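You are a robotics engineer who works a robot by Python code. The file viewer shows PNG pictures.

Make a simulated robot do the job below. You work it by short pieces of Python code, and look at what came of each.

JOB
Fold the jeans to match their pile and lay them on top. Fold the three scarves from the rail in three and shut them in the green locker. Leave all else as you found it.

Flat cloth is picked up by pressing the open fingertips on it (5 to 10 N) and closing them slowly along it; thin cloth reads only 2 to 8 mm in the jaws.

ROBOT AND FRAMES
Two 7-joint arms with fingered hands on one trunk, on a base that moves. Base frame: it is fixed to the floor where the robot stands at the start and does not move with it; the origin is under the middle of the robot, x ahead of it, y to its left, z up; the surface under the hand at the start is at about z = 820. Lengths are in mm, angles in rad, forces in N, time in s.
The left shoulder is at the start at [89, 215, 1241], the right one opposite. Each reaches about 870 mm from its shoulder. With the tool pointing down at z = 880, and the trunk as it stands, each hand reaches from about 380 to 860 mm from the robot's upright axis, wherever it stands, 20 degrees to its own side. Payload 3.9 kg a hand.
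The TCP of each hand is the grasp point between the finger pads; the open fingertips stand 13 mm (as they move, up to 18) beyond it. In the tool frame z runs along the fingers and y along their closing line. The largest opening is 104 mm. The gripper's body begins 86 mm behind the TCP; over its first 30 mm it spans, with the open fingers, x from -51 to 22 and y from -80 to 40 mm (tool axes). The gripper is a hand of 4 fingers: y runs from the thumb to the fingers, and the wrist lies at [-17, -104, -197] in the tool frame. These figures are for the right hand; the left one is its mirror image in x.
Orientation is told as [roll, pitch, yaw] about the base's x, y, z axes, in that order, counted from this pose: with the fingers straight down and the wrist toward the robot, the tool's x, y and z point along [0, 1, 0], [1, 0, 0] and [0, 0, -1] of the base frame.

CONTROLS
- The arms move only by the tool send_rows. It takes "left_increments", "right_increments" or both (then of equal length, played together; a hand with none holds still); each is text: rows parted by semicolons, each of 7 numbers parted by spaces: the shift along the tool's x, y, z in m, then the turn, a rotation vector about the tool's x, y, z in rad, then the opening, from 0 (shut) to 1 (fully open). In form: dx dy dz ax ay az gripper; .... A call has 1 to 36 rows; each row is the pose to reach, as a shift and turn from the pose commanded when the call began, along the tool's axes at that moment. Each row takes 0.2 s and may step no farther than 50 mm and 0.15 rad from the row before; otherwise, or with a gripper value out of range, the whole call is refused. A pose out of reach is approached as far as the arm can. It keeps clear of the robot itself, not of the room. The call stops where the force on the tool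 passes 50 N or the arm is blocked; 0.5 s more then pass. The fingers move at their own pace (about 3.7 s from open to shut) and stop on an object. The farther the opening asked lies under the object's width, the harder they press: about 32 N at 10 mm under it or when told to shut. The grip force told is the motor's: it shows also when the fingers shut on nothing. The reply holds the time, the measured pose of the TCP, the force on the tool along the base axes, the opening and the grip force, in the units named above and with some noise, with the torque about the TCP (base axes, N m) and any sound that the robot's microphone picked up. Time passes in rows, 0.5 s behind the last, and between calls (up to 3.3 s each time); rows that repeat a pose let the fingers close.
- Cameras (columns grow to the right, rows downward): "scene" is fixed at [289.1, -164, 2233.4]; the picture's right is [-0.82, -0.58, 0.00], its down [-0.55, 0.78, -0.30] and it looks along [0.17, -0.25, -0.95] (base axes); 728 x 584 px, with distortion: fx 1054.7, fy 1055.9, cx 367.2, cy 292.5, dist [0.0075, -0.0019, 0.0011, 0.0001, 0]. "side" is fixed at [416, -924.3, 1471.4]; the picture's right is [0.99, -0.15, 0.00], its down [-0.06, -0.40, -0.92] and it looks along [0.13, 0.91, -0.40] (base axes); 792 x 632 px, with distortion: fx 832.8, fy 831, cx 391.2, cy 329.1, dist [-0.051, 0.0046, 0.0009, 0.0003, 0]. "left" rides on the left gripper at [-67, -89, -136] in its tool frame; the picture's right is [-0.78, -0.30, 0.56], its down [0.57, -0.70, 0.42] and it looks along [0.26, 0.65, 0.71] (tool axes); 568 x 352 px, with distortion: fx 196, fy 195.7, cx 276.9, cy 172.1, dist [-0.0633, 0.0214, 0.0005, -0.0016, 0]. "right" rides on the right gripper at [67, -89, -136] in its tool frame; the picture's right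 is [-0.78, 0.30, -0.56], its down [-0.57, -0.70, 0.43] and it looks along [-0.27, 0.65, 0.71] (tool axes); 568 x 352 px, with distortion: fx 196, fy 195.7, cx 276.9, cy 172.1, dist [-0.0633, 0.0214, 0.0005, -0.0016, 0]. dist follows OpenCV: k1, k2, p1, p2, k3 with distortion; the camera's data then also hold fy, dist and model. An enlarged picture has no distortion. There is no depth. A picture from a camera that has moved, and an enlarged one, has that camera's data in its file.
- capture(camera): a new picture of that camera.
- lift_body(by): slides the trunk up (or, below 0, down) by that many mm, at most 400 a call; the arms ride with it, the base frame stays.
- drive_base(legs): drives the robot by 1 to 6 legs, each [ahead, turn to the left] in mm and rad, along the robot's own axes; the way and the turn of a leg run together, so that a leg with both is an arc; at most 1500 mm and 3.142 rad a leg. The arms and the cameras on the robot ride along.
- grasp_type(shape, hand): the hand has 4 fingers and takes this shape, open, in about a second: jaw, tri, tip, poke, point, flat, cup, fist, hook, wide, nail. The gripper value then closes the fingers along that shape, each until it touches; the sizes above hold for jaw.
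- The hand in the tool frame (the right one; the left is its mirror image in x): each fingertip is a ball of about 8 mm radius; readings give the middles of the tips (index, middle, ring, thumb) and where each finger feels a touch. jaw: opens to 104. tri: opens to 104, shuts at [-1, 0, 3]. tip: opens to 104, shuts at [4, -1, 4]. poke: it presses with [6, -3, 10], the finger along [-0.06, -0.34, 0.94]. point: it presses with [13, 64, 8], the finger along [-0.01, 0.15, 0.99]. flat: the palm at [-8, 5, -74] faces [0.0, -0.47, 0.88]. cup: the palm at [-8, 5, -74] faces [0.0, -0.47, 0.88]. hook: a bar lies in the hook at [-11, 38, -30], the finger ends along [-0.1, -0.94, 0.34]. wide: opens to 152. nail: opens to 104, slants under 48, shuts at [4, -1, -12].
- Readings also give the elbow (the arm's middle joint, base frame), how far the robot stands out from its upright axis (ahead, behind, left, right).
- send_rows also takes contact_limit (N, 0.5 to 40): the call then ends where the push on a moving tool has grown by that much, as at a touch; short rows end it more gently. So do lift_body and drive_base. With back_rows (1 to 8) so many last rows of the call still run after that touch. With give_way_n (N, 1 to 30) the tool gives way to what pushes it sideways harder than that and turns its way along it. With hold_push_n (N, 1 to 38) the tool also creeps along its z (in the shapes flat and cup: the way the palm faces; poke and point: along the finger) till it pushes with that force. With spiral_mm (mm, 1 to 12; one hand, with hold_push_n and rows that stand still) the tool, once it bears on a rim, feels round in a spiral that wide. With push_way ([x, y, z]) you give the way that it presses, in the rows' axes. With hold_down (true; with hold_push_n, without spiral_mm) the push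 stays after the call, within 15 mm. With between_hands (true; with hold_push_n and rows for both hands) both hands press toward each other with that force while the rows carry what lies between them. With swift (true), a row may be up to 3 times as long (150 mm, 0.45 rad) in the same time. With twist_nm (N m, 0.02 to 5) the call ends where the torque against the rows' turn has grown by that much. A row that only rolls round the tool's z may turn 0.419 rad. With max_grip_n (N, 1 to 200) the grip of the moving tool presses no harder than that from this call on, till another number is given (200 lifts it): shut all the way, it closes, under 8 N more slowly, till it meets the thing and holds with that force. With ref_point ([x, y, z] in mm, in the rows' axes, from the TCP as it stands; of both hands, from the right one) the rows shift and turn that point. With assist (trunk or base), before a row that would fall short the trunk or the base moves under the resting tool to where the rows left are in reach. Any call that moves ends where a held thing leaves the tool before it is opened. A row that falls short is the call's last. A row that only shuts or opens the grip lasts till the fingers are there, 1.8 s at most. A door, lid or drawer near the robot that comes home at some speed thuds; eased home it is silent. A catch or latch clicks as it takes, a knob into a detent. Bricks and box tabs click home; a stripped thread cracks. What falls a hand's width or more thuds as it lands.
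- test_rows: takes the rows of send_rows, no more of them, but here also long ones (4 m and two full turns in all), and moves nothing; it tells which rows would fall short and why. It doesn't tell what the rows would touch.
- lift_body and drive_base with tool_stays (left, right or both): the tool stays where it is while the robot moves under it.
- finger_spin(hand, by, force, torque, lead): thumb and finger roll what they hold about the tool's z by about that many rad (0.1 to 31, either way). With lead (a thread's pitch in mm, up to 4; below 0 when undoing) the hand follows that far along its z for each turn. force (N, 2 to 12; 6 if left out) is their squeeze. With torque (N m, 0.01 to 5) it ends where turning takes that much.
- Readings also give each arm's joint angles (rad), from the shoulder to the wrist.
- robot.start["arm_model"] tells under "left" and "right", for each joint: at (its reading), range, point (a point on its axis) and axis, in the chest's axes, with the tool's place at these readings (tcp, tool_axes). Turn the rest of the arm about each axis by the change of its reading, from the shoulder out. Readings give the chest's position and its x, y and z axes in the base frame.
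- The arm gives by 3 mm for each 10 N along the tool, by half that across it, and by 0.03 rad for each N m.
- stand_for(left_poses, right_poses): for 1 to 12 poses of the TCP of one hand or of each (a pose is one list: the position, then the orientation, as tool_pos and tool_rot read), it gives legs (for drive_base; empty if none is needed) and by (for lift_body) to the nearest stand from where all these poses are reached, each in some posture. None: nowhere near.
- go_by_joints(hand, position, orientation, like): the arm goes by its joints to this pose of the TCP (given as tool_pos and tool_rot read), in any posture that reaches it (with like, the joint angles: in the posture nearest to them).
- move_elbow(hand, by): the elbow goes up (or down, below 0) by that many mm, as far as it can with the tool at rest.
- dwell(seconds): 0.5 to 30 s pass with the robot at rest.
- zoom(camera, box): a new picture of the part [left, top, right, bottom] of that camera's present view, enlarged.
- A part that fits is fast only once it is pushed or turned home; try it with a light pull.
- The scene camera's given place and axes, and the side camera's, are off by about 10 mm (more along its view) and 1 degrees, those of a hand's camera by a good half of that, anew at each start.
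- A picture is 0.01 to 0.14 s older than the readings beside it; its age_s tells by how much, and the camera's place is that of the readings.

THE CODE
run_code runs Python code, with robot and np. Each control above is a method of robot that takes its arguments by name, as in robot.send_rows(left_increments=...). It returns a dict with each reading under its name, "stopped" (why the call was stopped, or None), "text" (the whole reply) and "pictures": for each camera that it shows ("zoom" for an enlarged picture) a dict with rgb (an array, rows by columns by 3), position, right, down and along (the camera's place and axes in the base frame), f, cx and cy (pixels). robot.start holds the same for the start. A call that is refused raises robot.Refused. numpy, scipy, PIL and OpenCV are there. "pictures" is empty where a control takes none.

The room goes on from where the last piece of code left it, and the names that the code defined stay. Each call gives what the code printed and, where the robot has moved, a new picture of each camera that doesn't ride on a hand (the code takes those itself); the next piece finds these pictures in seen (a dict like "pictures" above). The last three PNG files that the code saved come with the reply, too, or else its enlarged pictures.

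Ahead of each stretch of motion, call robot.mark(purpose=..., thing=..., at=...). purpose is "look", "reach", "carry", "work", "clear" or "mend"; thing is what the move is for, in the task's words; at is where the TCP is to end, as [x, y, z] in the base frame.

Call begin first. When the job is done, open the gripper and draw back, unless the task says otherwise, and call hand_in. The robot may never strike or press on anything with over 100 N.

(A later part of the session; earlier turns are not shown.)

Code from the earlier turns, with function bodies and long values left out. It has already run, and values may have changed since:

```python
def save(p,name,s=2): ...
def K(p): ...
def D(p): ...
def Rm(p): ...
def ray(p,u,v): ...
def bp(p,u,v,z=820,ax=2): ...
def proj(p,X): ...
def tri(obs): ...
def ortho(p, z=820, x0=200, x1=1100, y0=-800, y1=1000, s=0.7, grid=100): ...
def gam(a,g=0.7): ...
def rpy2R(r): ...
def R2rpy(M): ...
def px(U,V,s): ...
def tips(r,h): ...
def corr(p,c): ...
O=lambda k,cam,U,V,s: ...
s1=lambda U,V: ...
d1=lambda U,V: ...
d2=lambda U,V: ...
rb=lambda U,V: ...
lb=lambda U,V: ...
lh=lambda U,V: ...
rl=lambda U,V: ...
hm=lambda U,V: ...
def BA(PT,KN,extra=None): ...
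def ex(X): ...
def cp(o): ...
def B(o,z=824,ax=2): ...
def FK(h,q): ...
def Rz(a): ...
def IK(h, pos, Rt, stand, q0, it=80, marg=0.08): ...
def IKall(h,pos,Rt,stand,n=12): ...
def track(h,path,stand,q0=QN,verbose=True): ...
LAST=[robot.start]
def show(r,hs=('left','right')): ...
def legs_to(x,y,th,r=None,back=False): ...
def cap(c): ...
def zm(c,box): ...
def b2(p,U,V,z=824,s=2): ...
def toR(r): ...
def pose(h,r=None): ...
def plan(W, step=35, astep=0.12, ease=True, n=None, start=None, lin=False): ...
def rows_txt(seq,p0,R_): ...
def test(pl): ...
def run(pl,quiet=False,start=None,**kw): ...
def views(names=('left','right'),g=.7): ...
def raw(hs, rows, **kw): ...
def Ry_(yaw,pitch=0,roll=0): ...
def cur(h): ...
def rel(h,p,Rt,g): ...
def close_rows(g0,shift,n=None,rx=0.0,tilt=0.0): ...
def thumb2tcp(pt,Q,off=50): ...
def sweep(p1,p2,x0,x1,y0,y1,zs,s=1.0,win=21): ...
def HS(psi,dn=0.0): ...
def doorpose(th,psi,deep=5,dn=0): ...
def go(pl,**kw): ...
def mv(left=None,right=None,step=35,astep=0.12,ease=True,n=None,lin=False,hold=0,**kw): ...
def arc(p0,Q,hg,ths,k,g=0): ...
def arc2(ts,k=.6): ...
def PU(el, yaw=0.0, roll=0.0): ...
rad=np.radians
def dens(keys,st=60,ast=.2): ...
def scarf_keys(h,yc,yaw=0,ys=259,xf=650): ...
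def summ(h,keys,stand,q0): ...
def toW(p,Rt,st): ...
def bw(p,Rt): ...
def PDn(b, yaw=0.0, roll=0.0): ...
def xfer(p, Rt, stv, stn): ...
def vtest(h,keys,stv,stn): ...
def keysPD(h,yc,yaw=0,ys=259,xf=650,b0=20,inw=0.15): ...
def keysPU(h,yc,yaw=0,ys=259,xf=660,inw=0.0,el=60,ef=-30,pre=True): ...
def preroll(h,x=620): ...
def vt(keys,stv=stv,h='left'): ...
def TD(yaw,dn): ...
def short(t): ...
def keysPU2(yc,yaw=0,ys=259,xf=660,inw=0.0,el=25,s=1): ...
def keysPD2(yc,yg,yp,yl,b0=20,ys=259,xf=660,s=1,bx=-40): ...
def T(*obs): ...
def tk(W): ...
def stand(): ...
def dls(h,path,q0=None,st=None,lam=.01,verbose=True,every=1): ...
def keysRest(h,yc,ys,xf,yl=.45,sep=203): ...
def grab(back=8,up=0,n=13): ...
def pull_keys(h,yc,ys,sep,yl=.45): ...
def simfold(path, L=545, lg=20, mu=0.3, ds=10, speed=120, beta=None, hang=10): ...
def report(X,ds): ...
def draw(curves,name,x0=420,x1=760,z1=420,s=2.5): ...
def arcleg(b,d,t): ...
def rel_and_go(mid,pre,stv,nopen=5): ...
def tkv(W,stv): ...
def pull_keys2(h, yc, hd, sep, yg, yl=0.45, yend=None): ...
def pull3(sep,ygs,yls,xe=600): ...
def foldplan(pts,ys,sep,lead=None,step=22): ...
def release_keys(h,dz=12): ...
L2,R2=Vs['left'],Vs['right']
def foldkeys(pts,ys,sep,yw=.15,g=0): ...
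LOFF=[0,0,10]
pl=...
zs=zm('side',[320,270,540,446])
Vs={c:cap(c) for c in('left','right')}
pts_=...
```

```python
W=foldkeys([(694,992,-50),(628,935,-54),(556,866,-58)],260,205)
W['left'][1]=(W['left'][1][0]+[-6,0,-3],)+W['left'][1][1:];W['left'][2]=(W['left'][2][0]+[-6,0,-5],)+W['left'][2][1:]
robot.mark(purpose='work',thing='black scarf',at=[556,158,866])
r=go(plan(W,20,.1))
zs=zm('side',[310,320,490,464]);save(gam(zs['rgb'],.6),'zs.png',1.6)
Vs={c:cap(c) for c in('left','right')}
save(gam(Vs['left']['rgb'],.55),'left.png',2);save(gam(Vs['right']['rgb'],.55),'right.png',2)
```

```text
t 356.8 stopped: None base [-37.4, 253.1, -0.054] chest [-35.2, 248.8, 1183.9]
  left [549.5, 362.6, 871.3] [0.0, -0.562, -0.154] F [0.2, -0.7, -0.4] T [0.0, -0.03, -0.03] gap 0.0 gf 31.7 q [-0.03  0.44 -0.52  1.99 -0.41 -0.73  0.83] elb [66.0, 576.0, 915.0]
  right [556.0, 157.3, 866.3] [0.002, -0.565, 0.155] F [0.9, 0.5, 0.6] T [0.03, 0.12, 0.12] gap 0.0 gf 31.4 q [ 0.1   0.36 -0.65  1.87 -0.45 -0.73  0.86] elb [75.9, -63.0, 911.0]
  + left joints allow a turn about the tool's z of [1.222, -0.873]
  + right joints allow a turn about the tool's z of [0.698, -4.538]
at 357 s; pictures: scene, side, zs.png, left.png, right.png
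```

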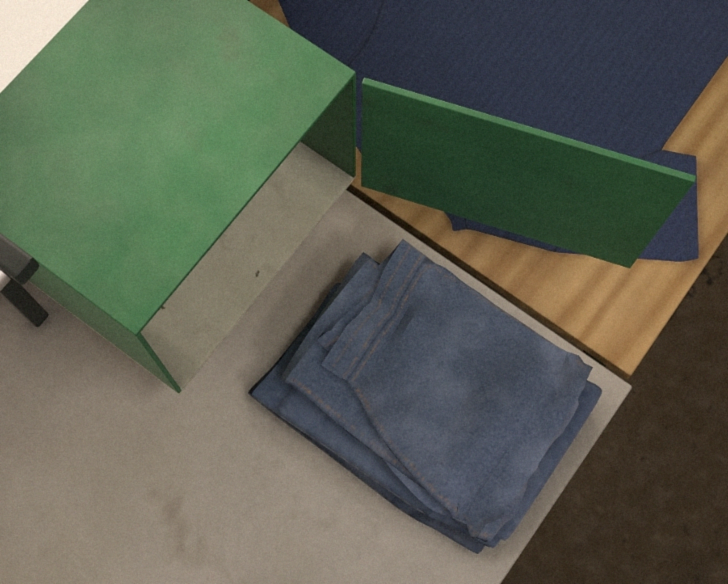

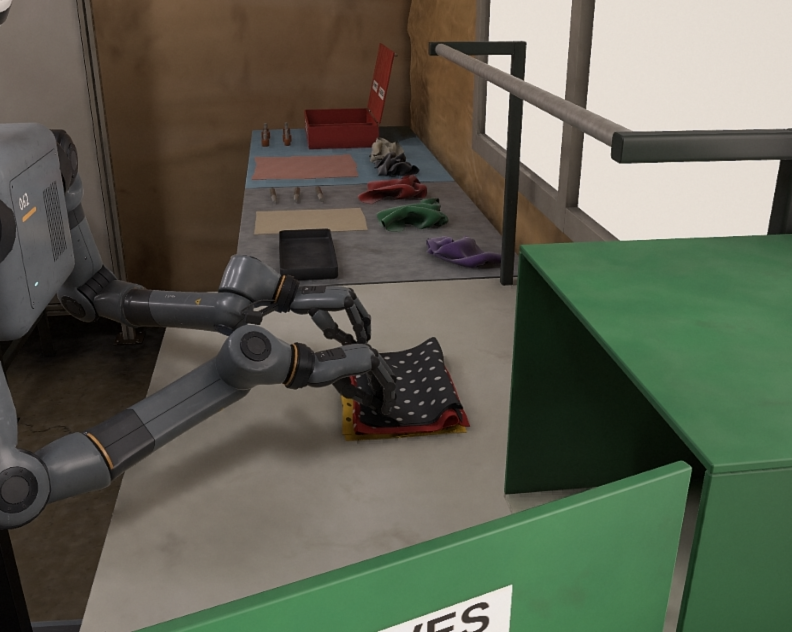

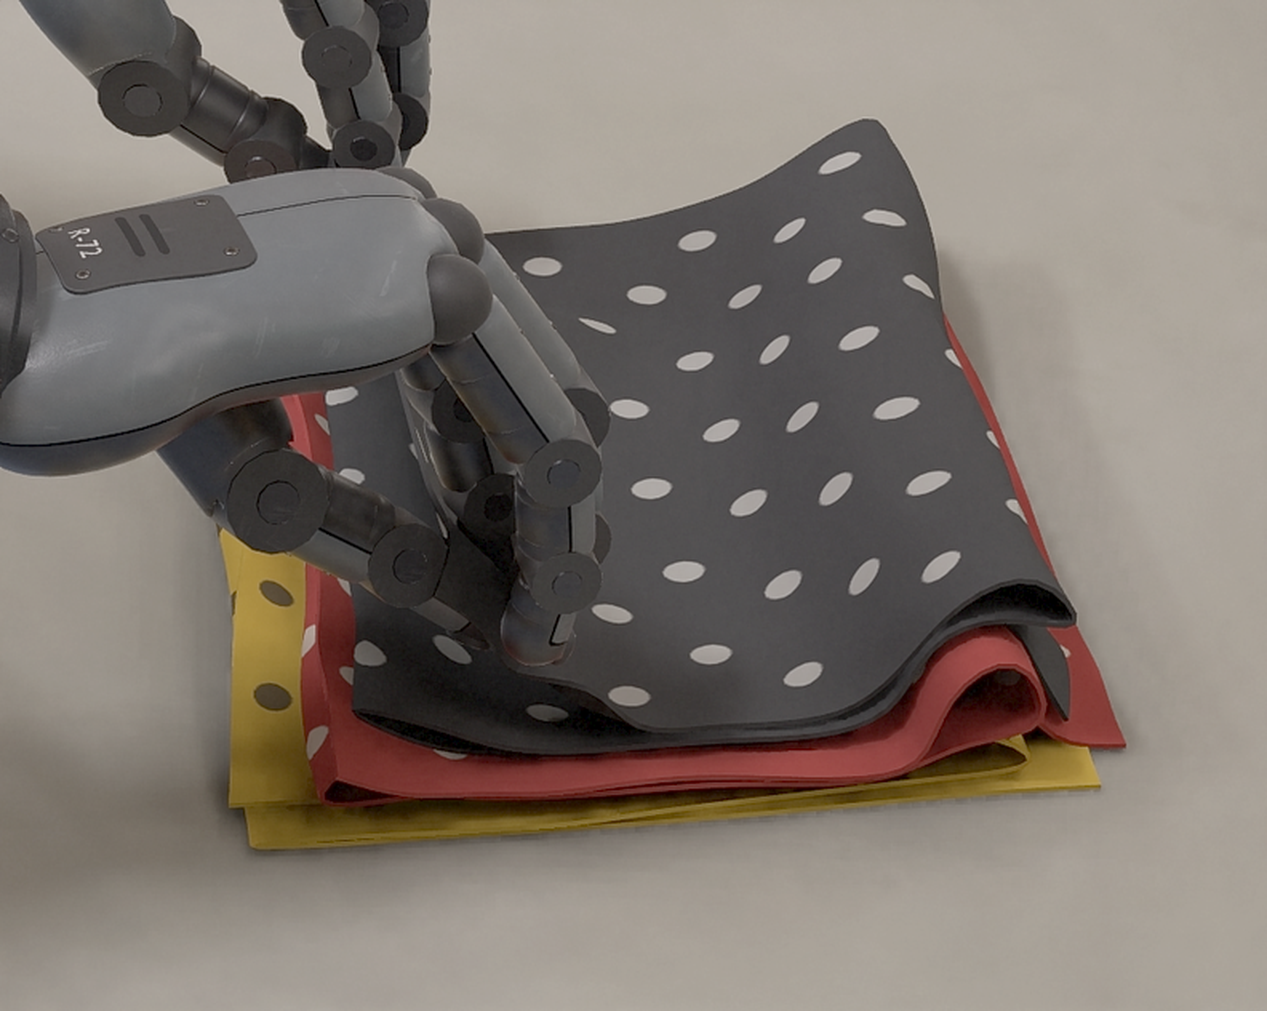

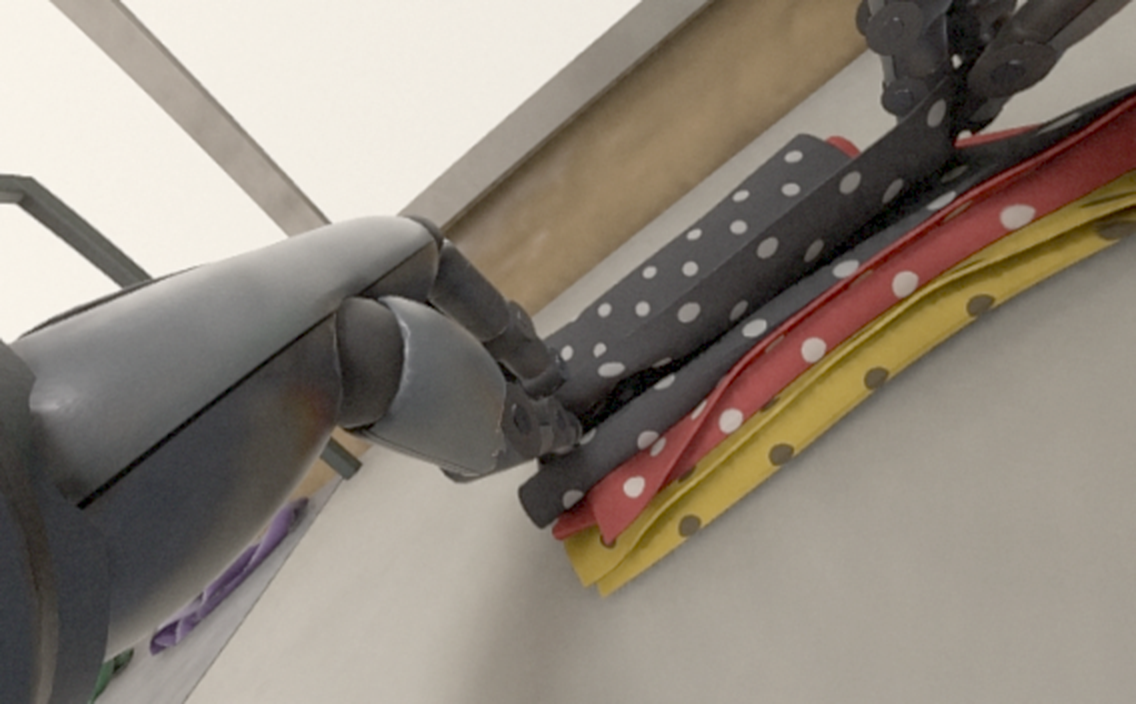

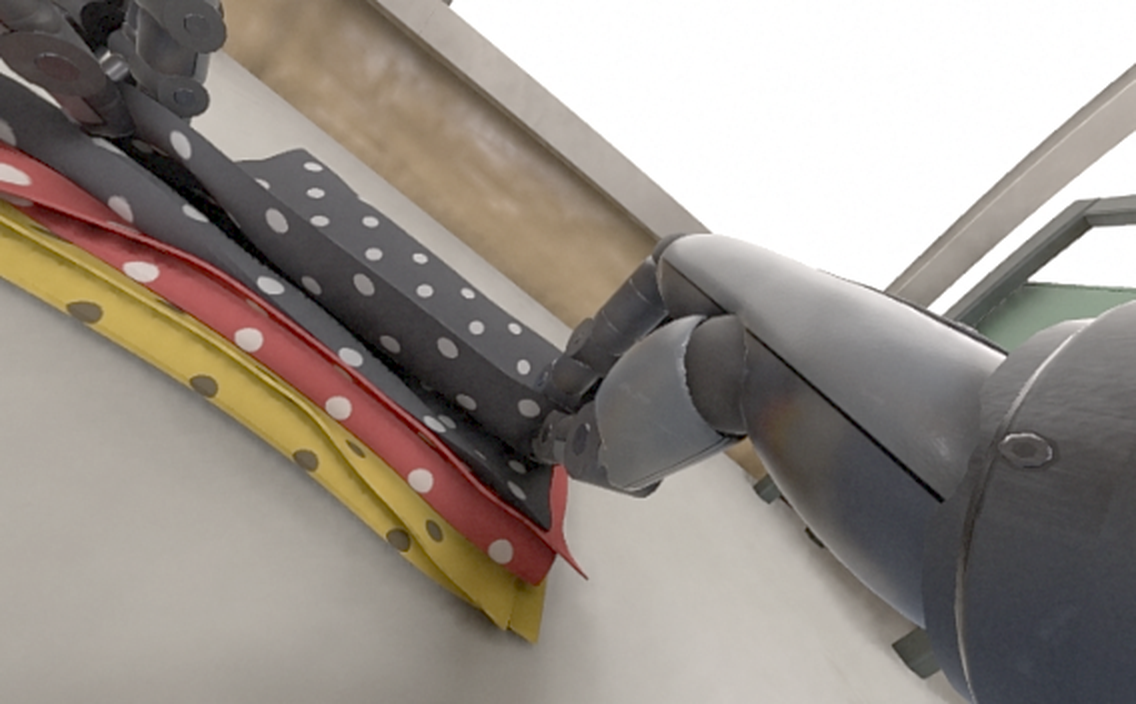

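```python
XE=178.;ZF=843.
def fpose(xf,zf,b,g,y,yaw=0):
    Q=PDn(rad(b),yaw);return (np.array([xf,y,zf])-Q@np.array([0,8+52*g,4]),Q,g)
def edge_keys(h,yc=256,S=184,yaw=0.0,xp=550):
    s=1 if h=='left' else -1;y=yc+s*S/2
    k=[fpose(xp,900,-85,.57,y,-s*.1),fpose(xp,ZF,-88,.57,y,-s*.1),fpose(XE+95,ZF,-88,.57,y,-s*yaw),fpose(XE+58,ZF,-80,.57,y,-s*yaw),fpose(XE+35,ZF,-55,.42,y,-s*yaw),fpose(XE+4,ZF,-45,.08,y,-s*yaw),
       fpose(XE+60,930,-45,.08,y,-s*yaw),fpose(XE+200,1130,-40,.08,y,-s*yaw)]
    return k
for bx,cz in((-270,1184),(-245,1260),(-280,1150),(-260,1220)):
  for yaw in(0,.1):
    print(bx,cz,yaw,tkv({h:edge_keys(h,yaw=yaw) for h in('left','right')},(bx,256,0,cz))[:260].replace('\n',' '))
def lock_keys(h,S=184,yaw=0.0,yc=-425):
    s=1 if h=='left' else -1;y=yc+s*S/2
    return [([x,y,z],PDn(rad(b),-s*yaw)) for x,z,b in((560,1150,-30),(800,1150,-20),(670,1015,-50),(700,1015,-50),(600,1030,-50))]
for S,yaw in((184,0),(176,0),(184,.05)):
    for stv in((-10,-330,0,1280),(-10,-380,0,1280)):
        print(S,yaw,stv,tkv({h:lock_keys(h,S,yaw) for h in('left','right')},stv)[:260].replace('\n',' '))
```

```text
-270 1184 0 every row is in reach left 
-270 1184 0.1 every row is in reach left 
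-245 1260 0 every row is in reach left 
-245 1260 0.1 every row is in reach left 
-280 1150 0 every row is in reach left 
-280 1150 0.1 every row is in reach left 
-260 1220 0 every row is in reach left 
-260 1220 0.1 every row is in reach left 
184 0 (-10, -330, 0, 1280) every row is in reach left 
184 0 (-10, -380, 0, 1280) every row is in reach left 
176 0 (-10, -330, 0, 1280) every row is in reach left 
176 0 (-10, -380, 0, 1280) every row is in reach left 
184 0.05 (-10, -330, 0, 1280) every row is in reach left 
184 0.05 (-10, -380, 0, 1280) every row is in reach left
at 357 s; pictures: scene, side
```

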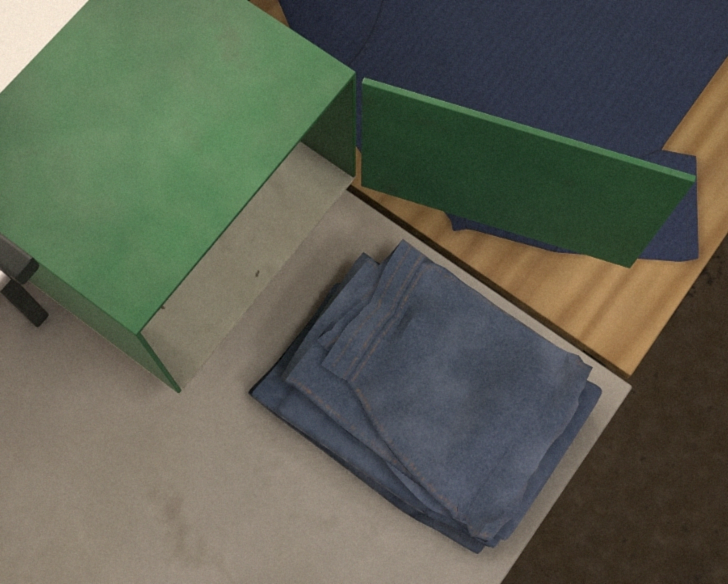

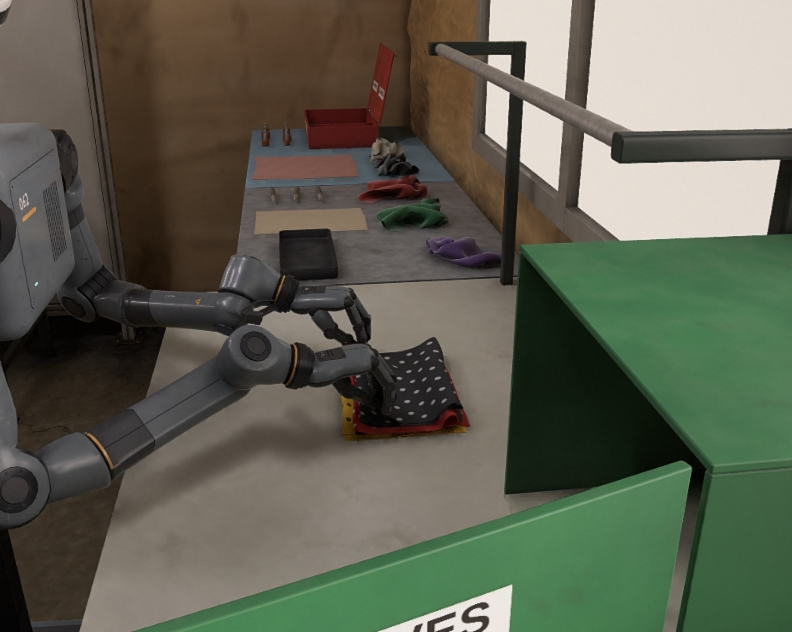

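```python
def release_keys(h,dz=13):
    p,Q=pose(h)
    return [(p+[-5,0,dz],Q,.28),(p+[-52,0,dz+9],Q,.45)]
plA=plan({h:release_keys(h)[:1] for h in('left','right')},n=5,ease=False,lin=True)
W={h:[release_keys(h)[1],fpose(545,925,-84,.57,257+s*92,-s*.05)] for h,s in(('left',1),('right',-1))}
plB=plan(W,22,.1,start={h:plA[h][-1][:2] for h in W})
pl={h:plA[h]+plB[h] for h in W}
robot.mark(purpose='clear',thing='black scarf',at=pl['right'][-1][0].round().tolist())
r=go(pl)
zs=zm('side',[310,320,490,464]);save(gam(zs['rgb'],.6),'zs.png',1.6)
Vs={c:cap(c) for c in('left','right')}
save(gam(Vs['left']['rgb'],.6),'left.png',2.5);save(gam(Vs['right']['rgb'],.6),'right.png',2.5)
```

```text
t 361.0 stopped: None base [-37.5, 253.1, -0.054] chest [-35.2, 249.0, 1184.6]
  left [508.3, 351.6, 924.6] [-0.002, -0.103, -0.049] F [-0.1, 0.0, 0.1] T [0.02, 0.0, 0.0] gap 57.4 gf 0.0 q [ 0.24  0.38 -0.51  2.17  0.01 -1.57  0.68] elb [150.0, 552.1, 924.9]
  right [508.1, 161.8, 924.3] [0.0, -0.103, 0.047] F [0.0, -0.3, 0.0] T [0.05, 0.0, 0.04] gap 58.3 gf 0.0 q [ 0.34  0.26 -0.6   2.06 -0.04 -1.56  0.66] elb [146.0, -32.0, 924.9]
  + left joints allow a turn about the tool's z of [4.189, -0.524]
  + right joints allow a turn about the tool's z of [0.524, -4.189]
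at 361 s; pictures: scene, side, zs.png, left.png, right.png
```

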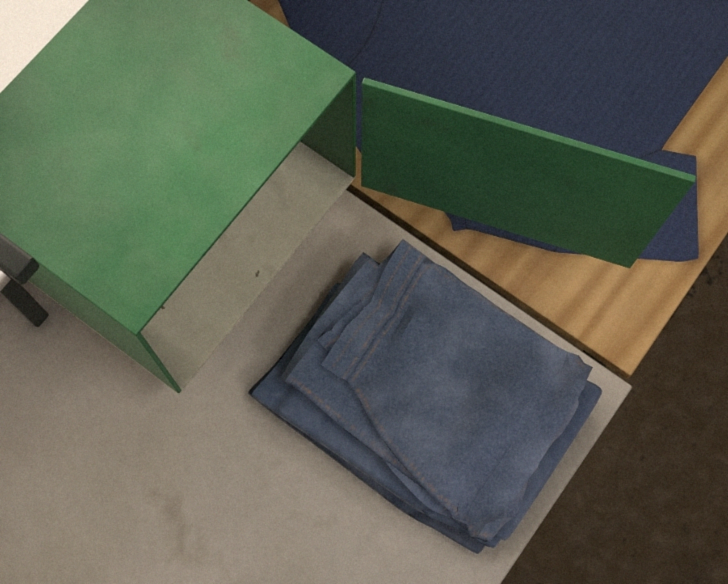

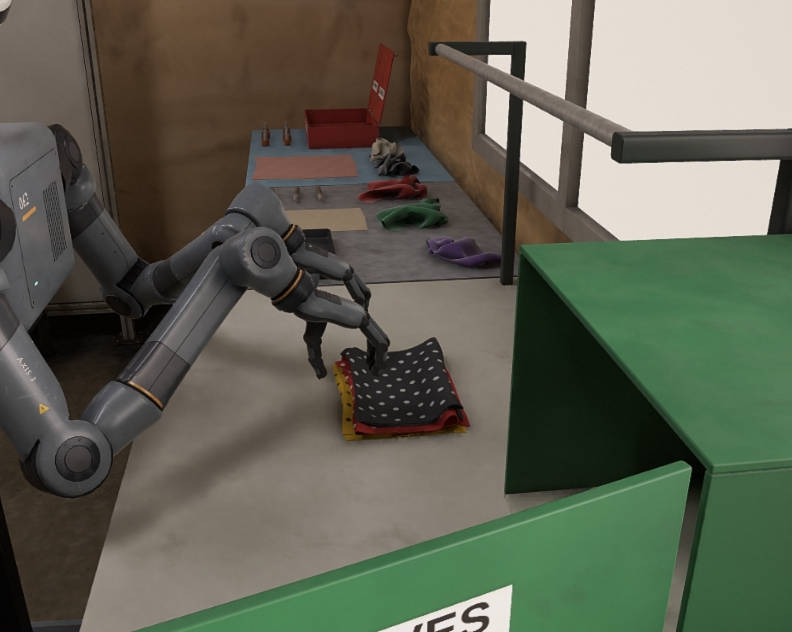

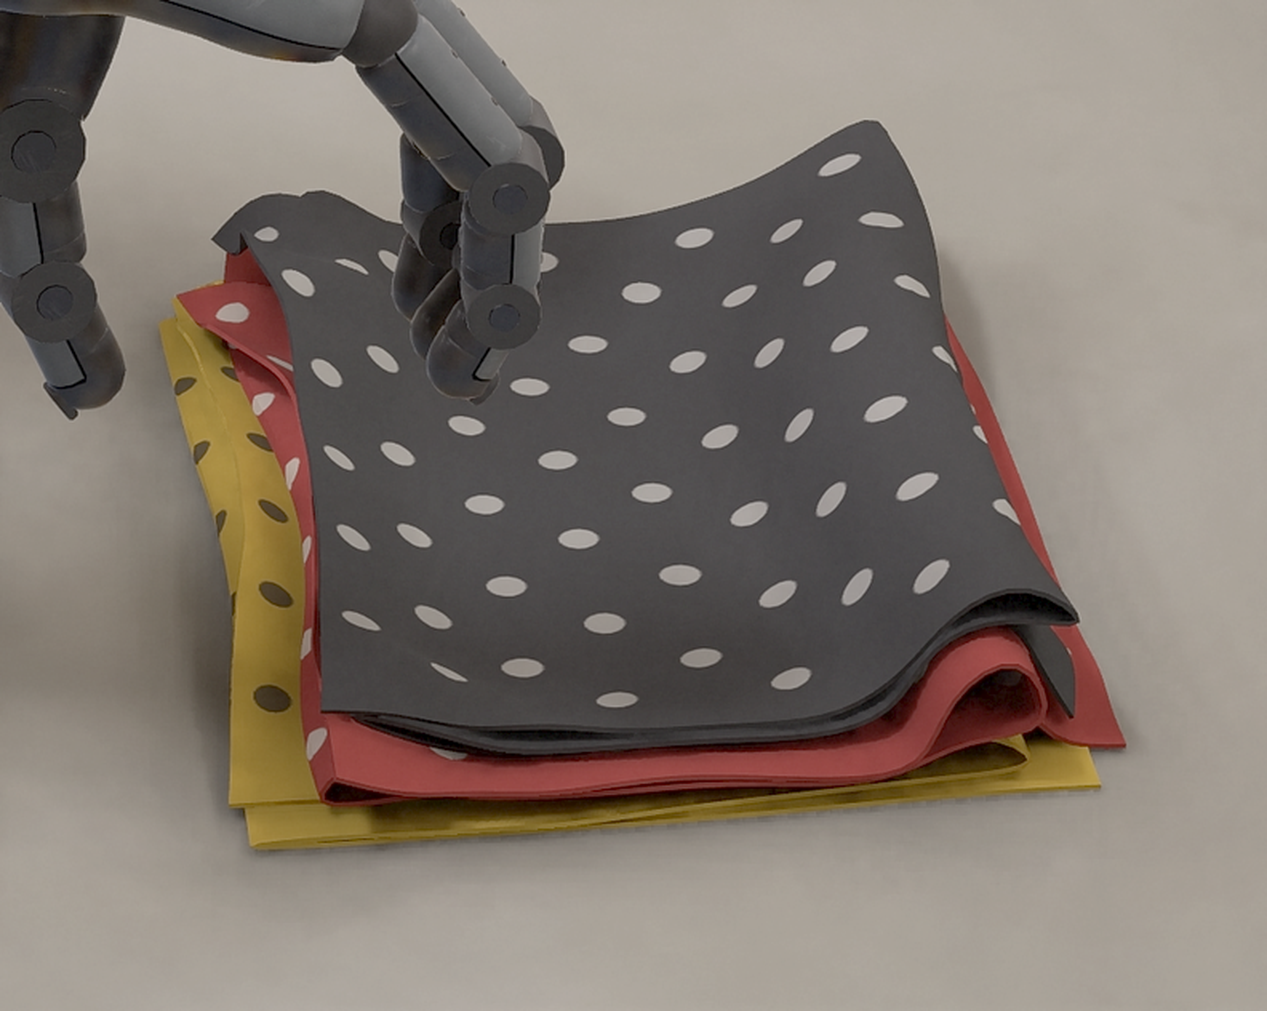

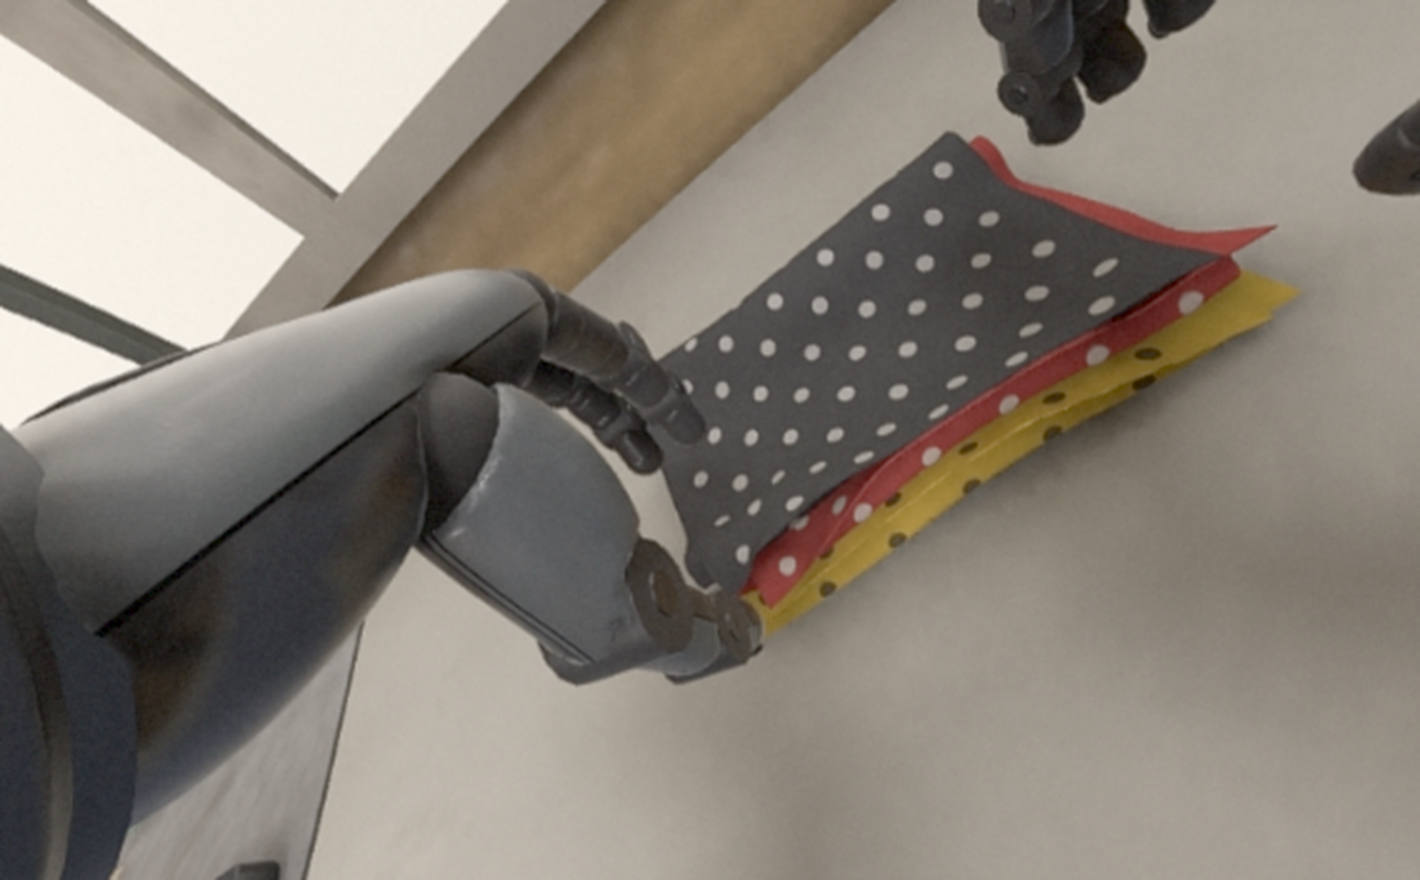

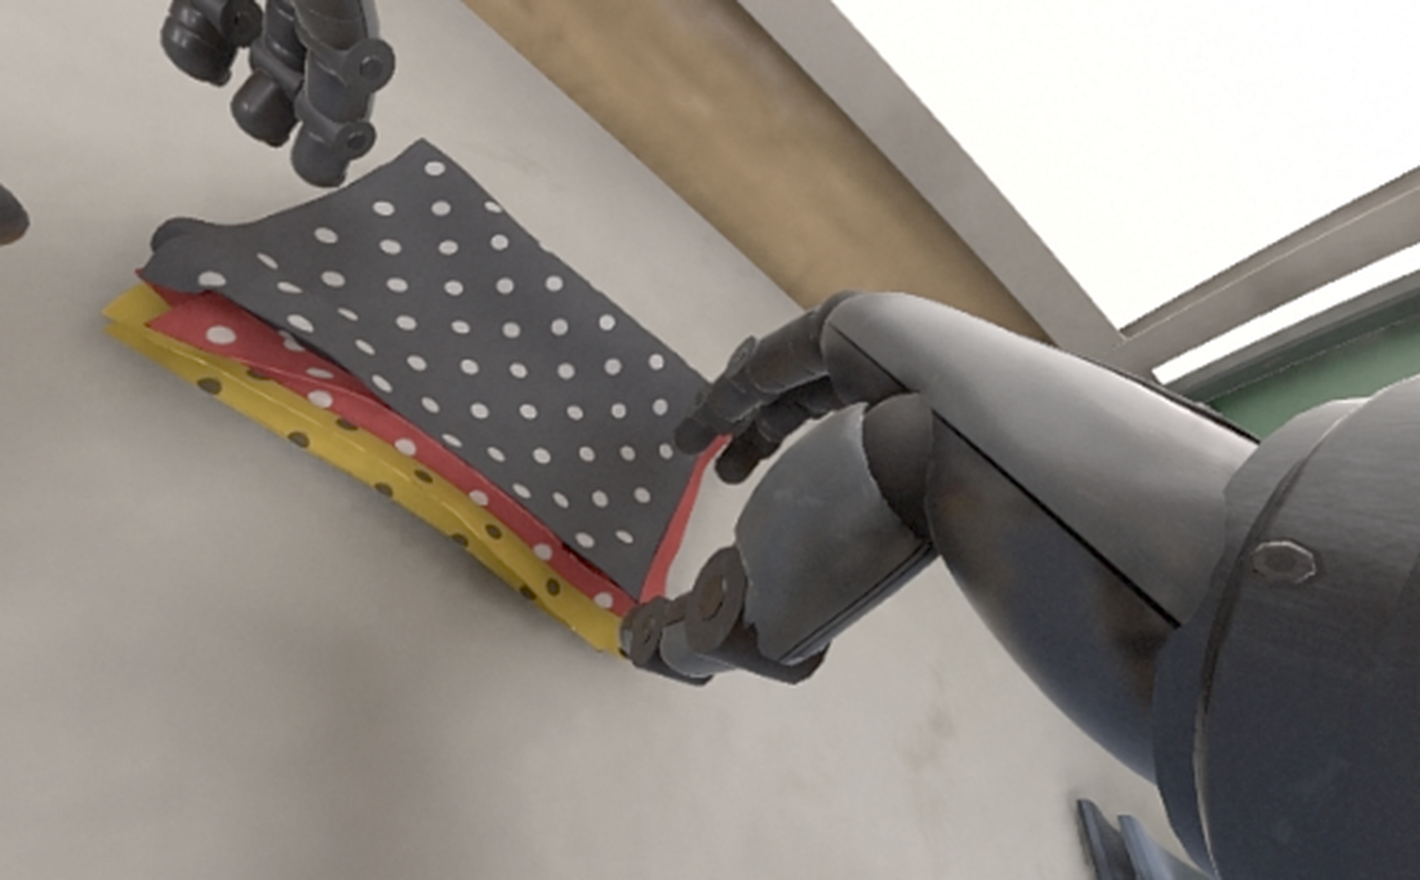

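```python
robot.mark(purpose='reach',thing='folded scarves',at=[508,162,925])
r=show(robot.drive_base(legs=[[-222,.054]],tool_stays='both'))
print(r['text'][:200])
ze=zm('side',[100,300,260,520]);save(gam(ze['rgb'],.7),'ze.png',1.6)
zs=zm('side',[280,310,480,470]);save(gam(zs['rgb'],.6),'zs.png',1.6)
Vs={c:cap(c) for c in('left','right')};L2,R2=Vs['left'],Vs['right']
save(np.vstack([gam(L2['rgb'],.6),gam(R2['rgb'],.6)]),'lr.png',2)
print(proj(zs,tips(LAST[0],'right'))*1.6,proj(zs,tips(LAST[0],'left'))*1.6)
```

```text
t 366.2 stopped: None base [-258.3, 256.0, 0.003] chest [-257.6, 254.5, 1183.8]
  left [507.4, 351.5, 924.1] [0.0, -0.103, -0.047] F [-0.1, 0.3, -0.2] T [-0.02, -0.02, -0.02] gap 57.4 gf 0.2 q [ 0.89  0.24 -0.48  1.15  0.24 -1.17  0.57] elb [67.0, 494.9, 1028.0]
  right [507.1, 161.3, 924.2] [0.002, -0.098, 0.047] F [-0.3, -0.3, 0.0] T [0.05, -0.04, 0.03] gap 58.3 gf 0.0 q [ 0.88  0.22 -0.44  1.15  0.21 -1.18  0.55] elb [66.9, 22.0, 1024.9]
t: 366.2
left_tool_pos: [507.4, 351.5, 924.1]
left_tool_rot: [0.0, -0.103, -0.047]
left_ft_force: [-0.1, 0.3, -0.2]
left_wrist_torque: [-0.02, -0.02, -0.02]
left_finger_gap: 57.4
left_grasp_force: 0.2
[[580.548 347.941]
 [597.358 385.532]
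 [608.737 412.041]
 [273.525 419.15 ]] [[504.615  69.941]
 [497.44   39.29 ]
 [494.405  -7.633]
 [223.156  88.37 ]]
at 366 s; pictures: scene, side, ze.png, zs.png, lr.png
```

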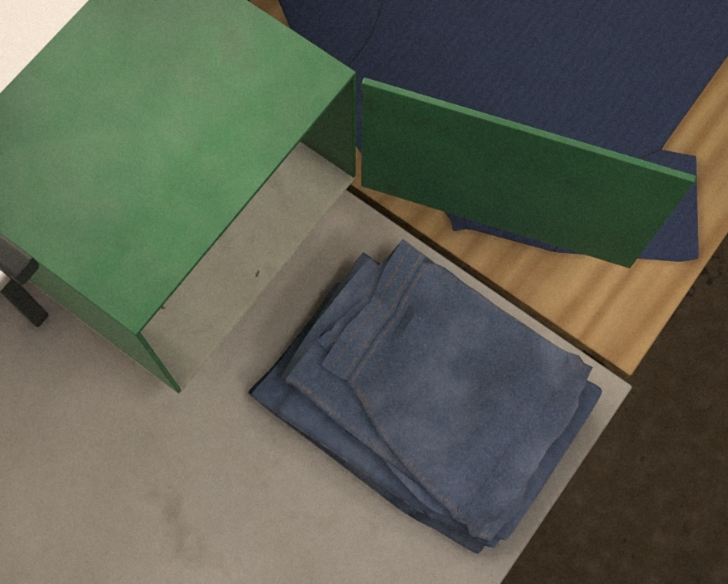

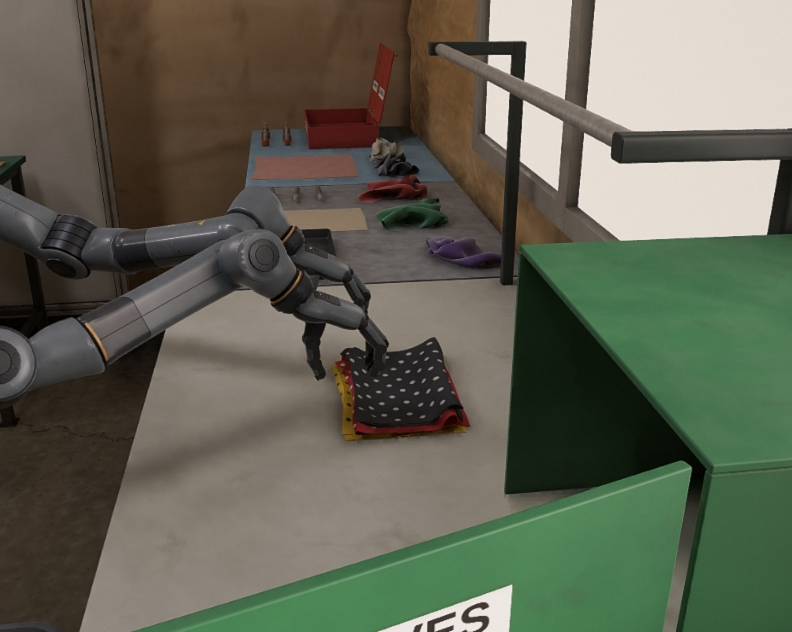

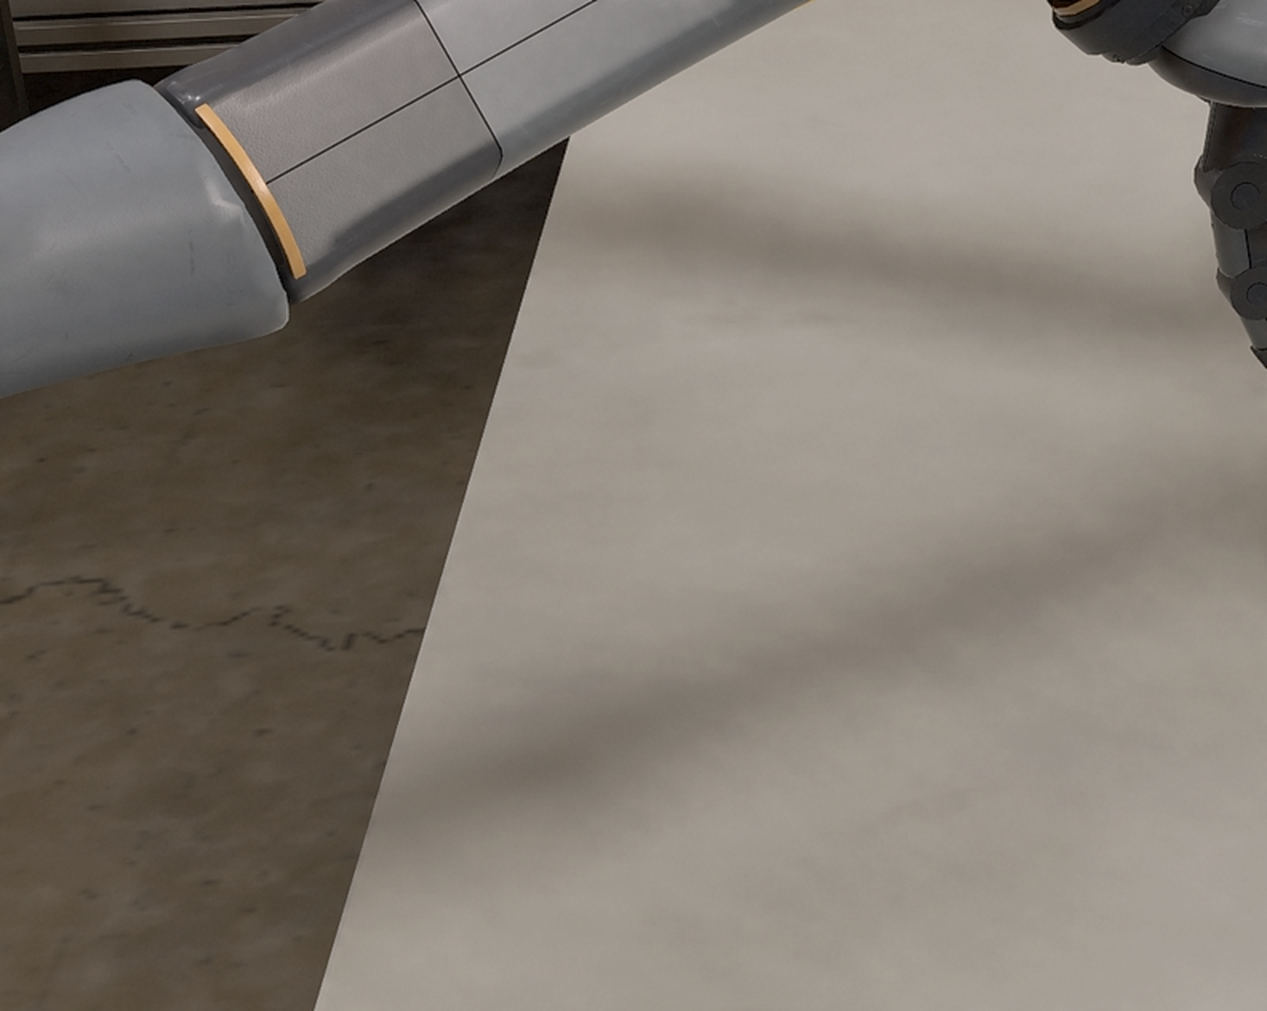

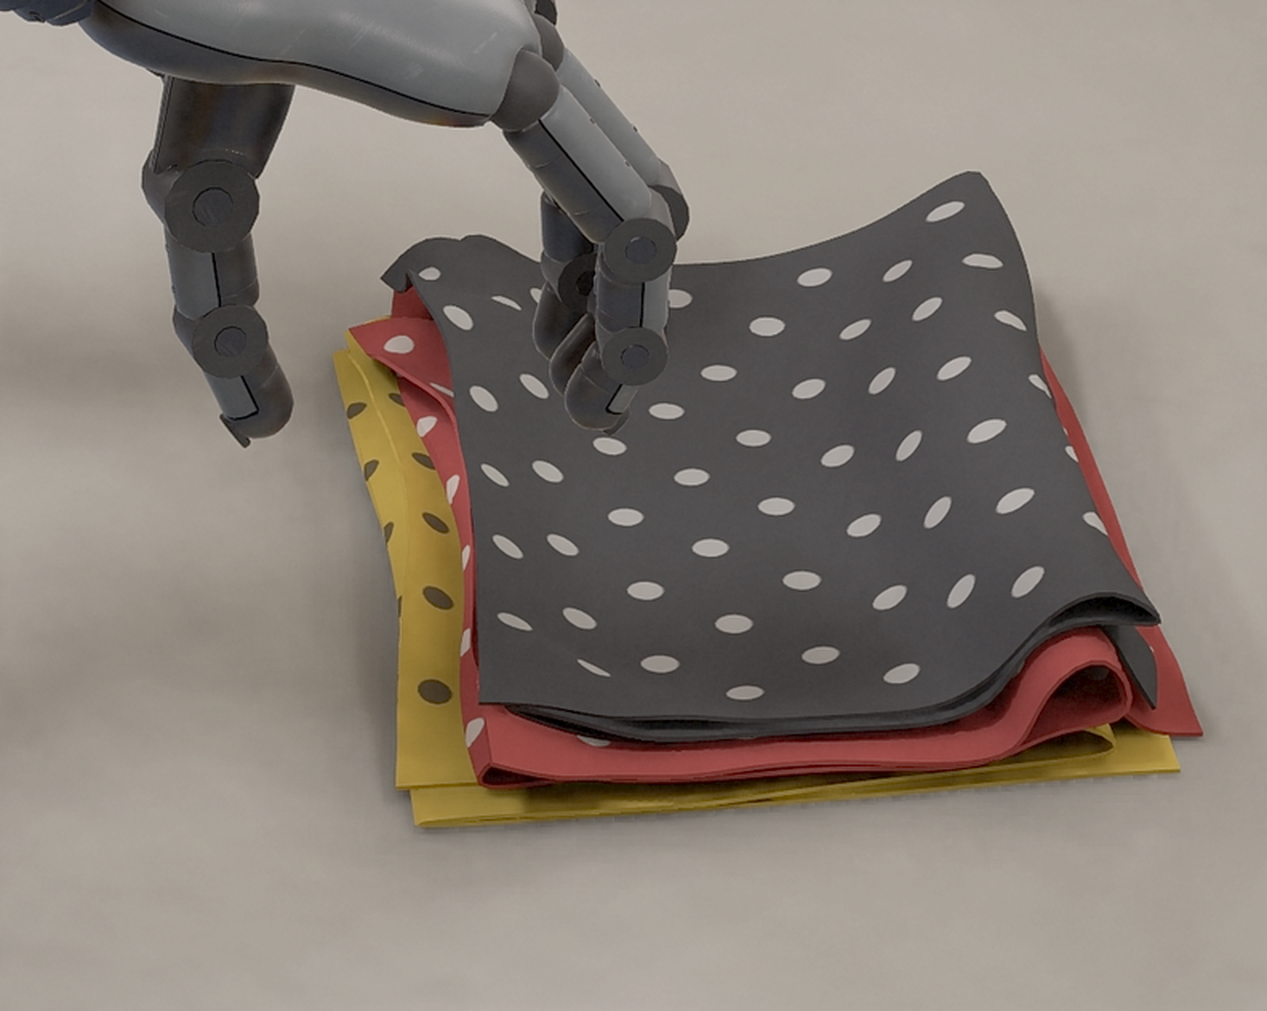

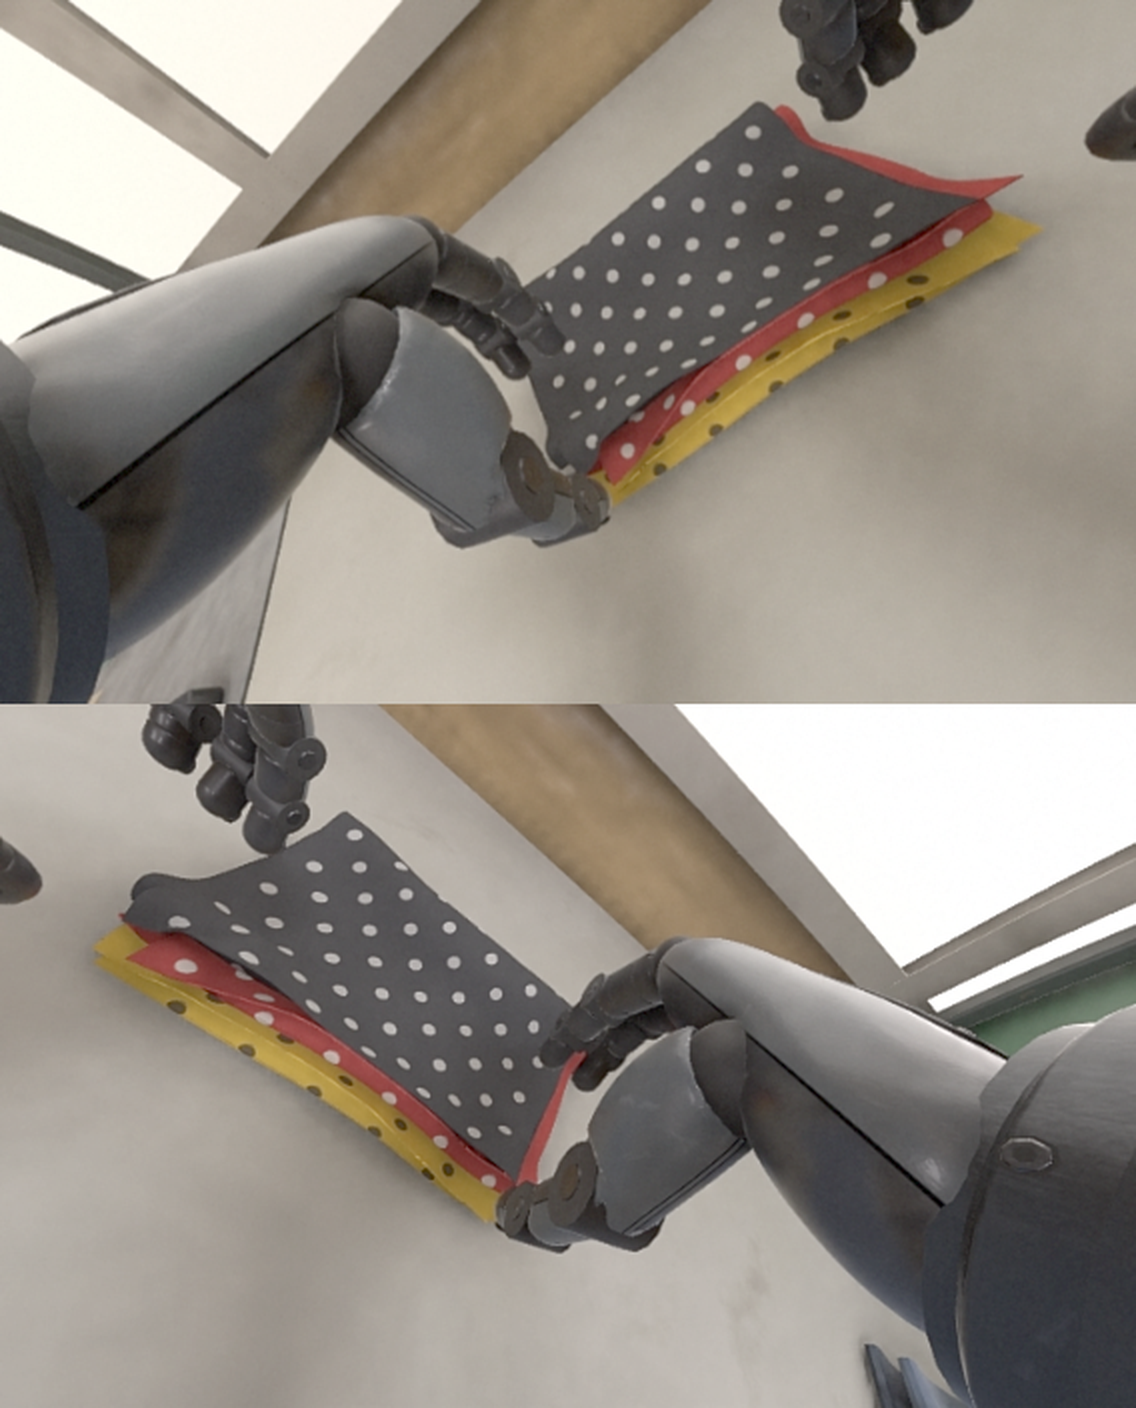

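```python
print('table edge',[bp(ze,*px(u,v,1.6),823).round(0) for u,v in((569,137),(470,480),(425,628),(314,1009))])
o2=lambda U,V:(U,V-704,2)
print('yellow corners',T((L2,1043,229,2),(zs,414,824,1.6)),T((R2,*o2(96,963)),(zs,333,353,1.6)),T((R2,*o2(93,948)),(zs,347,333,1.6)))
print('black hem corners',T((L2,985,199,2),(zs,479,702,1.6)),T((R2,*o2(128,928)),(zs,381,279,1.6)))
print('red',T((R2,*o2(130,957)),(zs,349,328,1.6)),T((L2,1024,176,2),(zs,484,768,1.6)))
print('black dots',T((L2,591,442,2),(R2,*o2(178,922))),T((L2,883,209,2),(R2,*o2(505,1130))),T((L2,600,415,2),(R2,*o2(226,924))))
print('black fold right',bp(zs,*px(510,709,1.6),140,1).round(0))
```

```text
table edge [array([191., 588., 823.]), array([187., 287., 823.]), array([185., 187., 823.]), array([182., -18., 823.])]
yellow corners (array([500. , 132. , 823.3]), [2.6, 2.6]) (array([500.2, 369.7, 830.8]), [2.9, 2.9]) (array([504.4, 374.7, 834.1]), [2.6, 2.6])
black hem corners (array([516.2, 144.8, 847.1]), [1.6, 1.6]) (array([512.4, 363.7, 854.6]), [1.5, 1.5])
red (array([504.2, 356.4, 845. ]), [3.2, 3.2]) (array([516.5, 125.3, 841.5]), [3.1, 3.1])
black dots (array([546.8, 376.5, 828.4]), [1.4, 1.4]) (array([570.8, 144.6, 811.3]), [0.8, 0.8]) (array([561.1, 362.4, 830.1]), [3.0, 3.0])
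black fold right [522. 140. 847.]
at 366 s; pictures: none, as the robot has not moved
```

```python
YH={'left':349.,'right':165.};SG={'left':1,'right':-1}
robot.mark(purpose='reach',thing='folded scarves',at=[515,165,852])
r=go(plan({h:[fpose(553,850,-88,.57,YH[h])] for h in YH},18,.08))
def pushrun(pl,N=4,**kw):
    Q=pose('right')[1]
    return run(pl,hold_push_n=N,push_way=list(map(float,Q.T@[0,0,-1.])),**kw)
if r and not r['stopped']:
    robot.mark(purpose='work',thing='folded scarves',at=[445,165,846])
    pl={}
    for h in YH:
        p,Q=pose(h);pl[h]=[(p,Q,.57)]*4+[(p+[-d,0,0],Q,.57) for d in(4,12,24,38,52,63,70)]
    r=pushrun(pl,4)
    zs=zm('side',[250,310,480,494]);save(gam(zs['rgb'],.6),'zs.png',1.6)
    print(r['left_fingertips'],r['right_fingertips'],r.get('left_touch'),r.get('right_touch'))
```

```text
t 367.9 stopped: None base [-258.2, 256.0, 0.003] chest [-257.6, 254.8, 1183.7]
  left [514.8, 348.7, 853.4] [-0.002, -0.035, -0.005] F [-0.2, 0.3, 0.2] T [-0.03, -0.04, -0.03] gap 57.4 gf 0.0 q [ 0.94  0.21 -0.59  0.9   0.29 -1.03  0.65] elb [73.0, 478.9, 1035.9]
  right [515.3, 164.6, 852.8] [-0.004, -0.038, 0.002] F [0.1, -0.1, -0.1] T [0.02, -0.01, 0.01] gap 58.3 gf 0.0 q [ 0.94  0.22 -0.62  0.91  0.3  -1.03  0.68] elb [75.1, 29.0, 1037.0]
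  + left joints allow a turn about the tool's z of [0.873, -0.349]
  + right joints allow a turn about the tool's z of [0.349, -0.873]
t 370.6 stopped: None base [-258.2, 256.0, 0.003] chest [-258.3, 254.5, 1183.9]
  left [445.5, 347.7, 845.3] [0.002, -0.044, -0.007] F [1.2, 0.0, 3.9] T [0.02, -0.13, -0.05] gap 59.5 gf 0.0 q [ 0.68  0.27 -0.58  1.33  0.17 -1.19  0.71] elb [23.9, 516.0, 981.0]
  right [444.4, 165.3, 841.0] [0.002, -0.04, 0.004] F [0.9, 0.2, 3.0] T [-0.01, -0.19, 0.03] gap 59.0 gf 0.0 q [ 0.68  0.29 -0.6   1.33  0.18 -1.18  0.74] elb [26.0, -9.0, 981.9]
  + left joints allow a turn about the tool's z of [1.396, -0.349]
  + right joints allow a turn about the tool's z of [0.349, -1.571]
[[-9.8, 36.9, 4.3], [11.0, 38.1, 4.1], [32.8, 38.0, -0.2], [0.0, -38.9, 2.6]] [[9.9, 36.7, 4.3], [-10.5, 38.5, 4.1], [-33.4, 36.3, -0.7], [0.1, -37.6, 3.4]] None None
at 371 s; pictures: scene, side, zs.png
```

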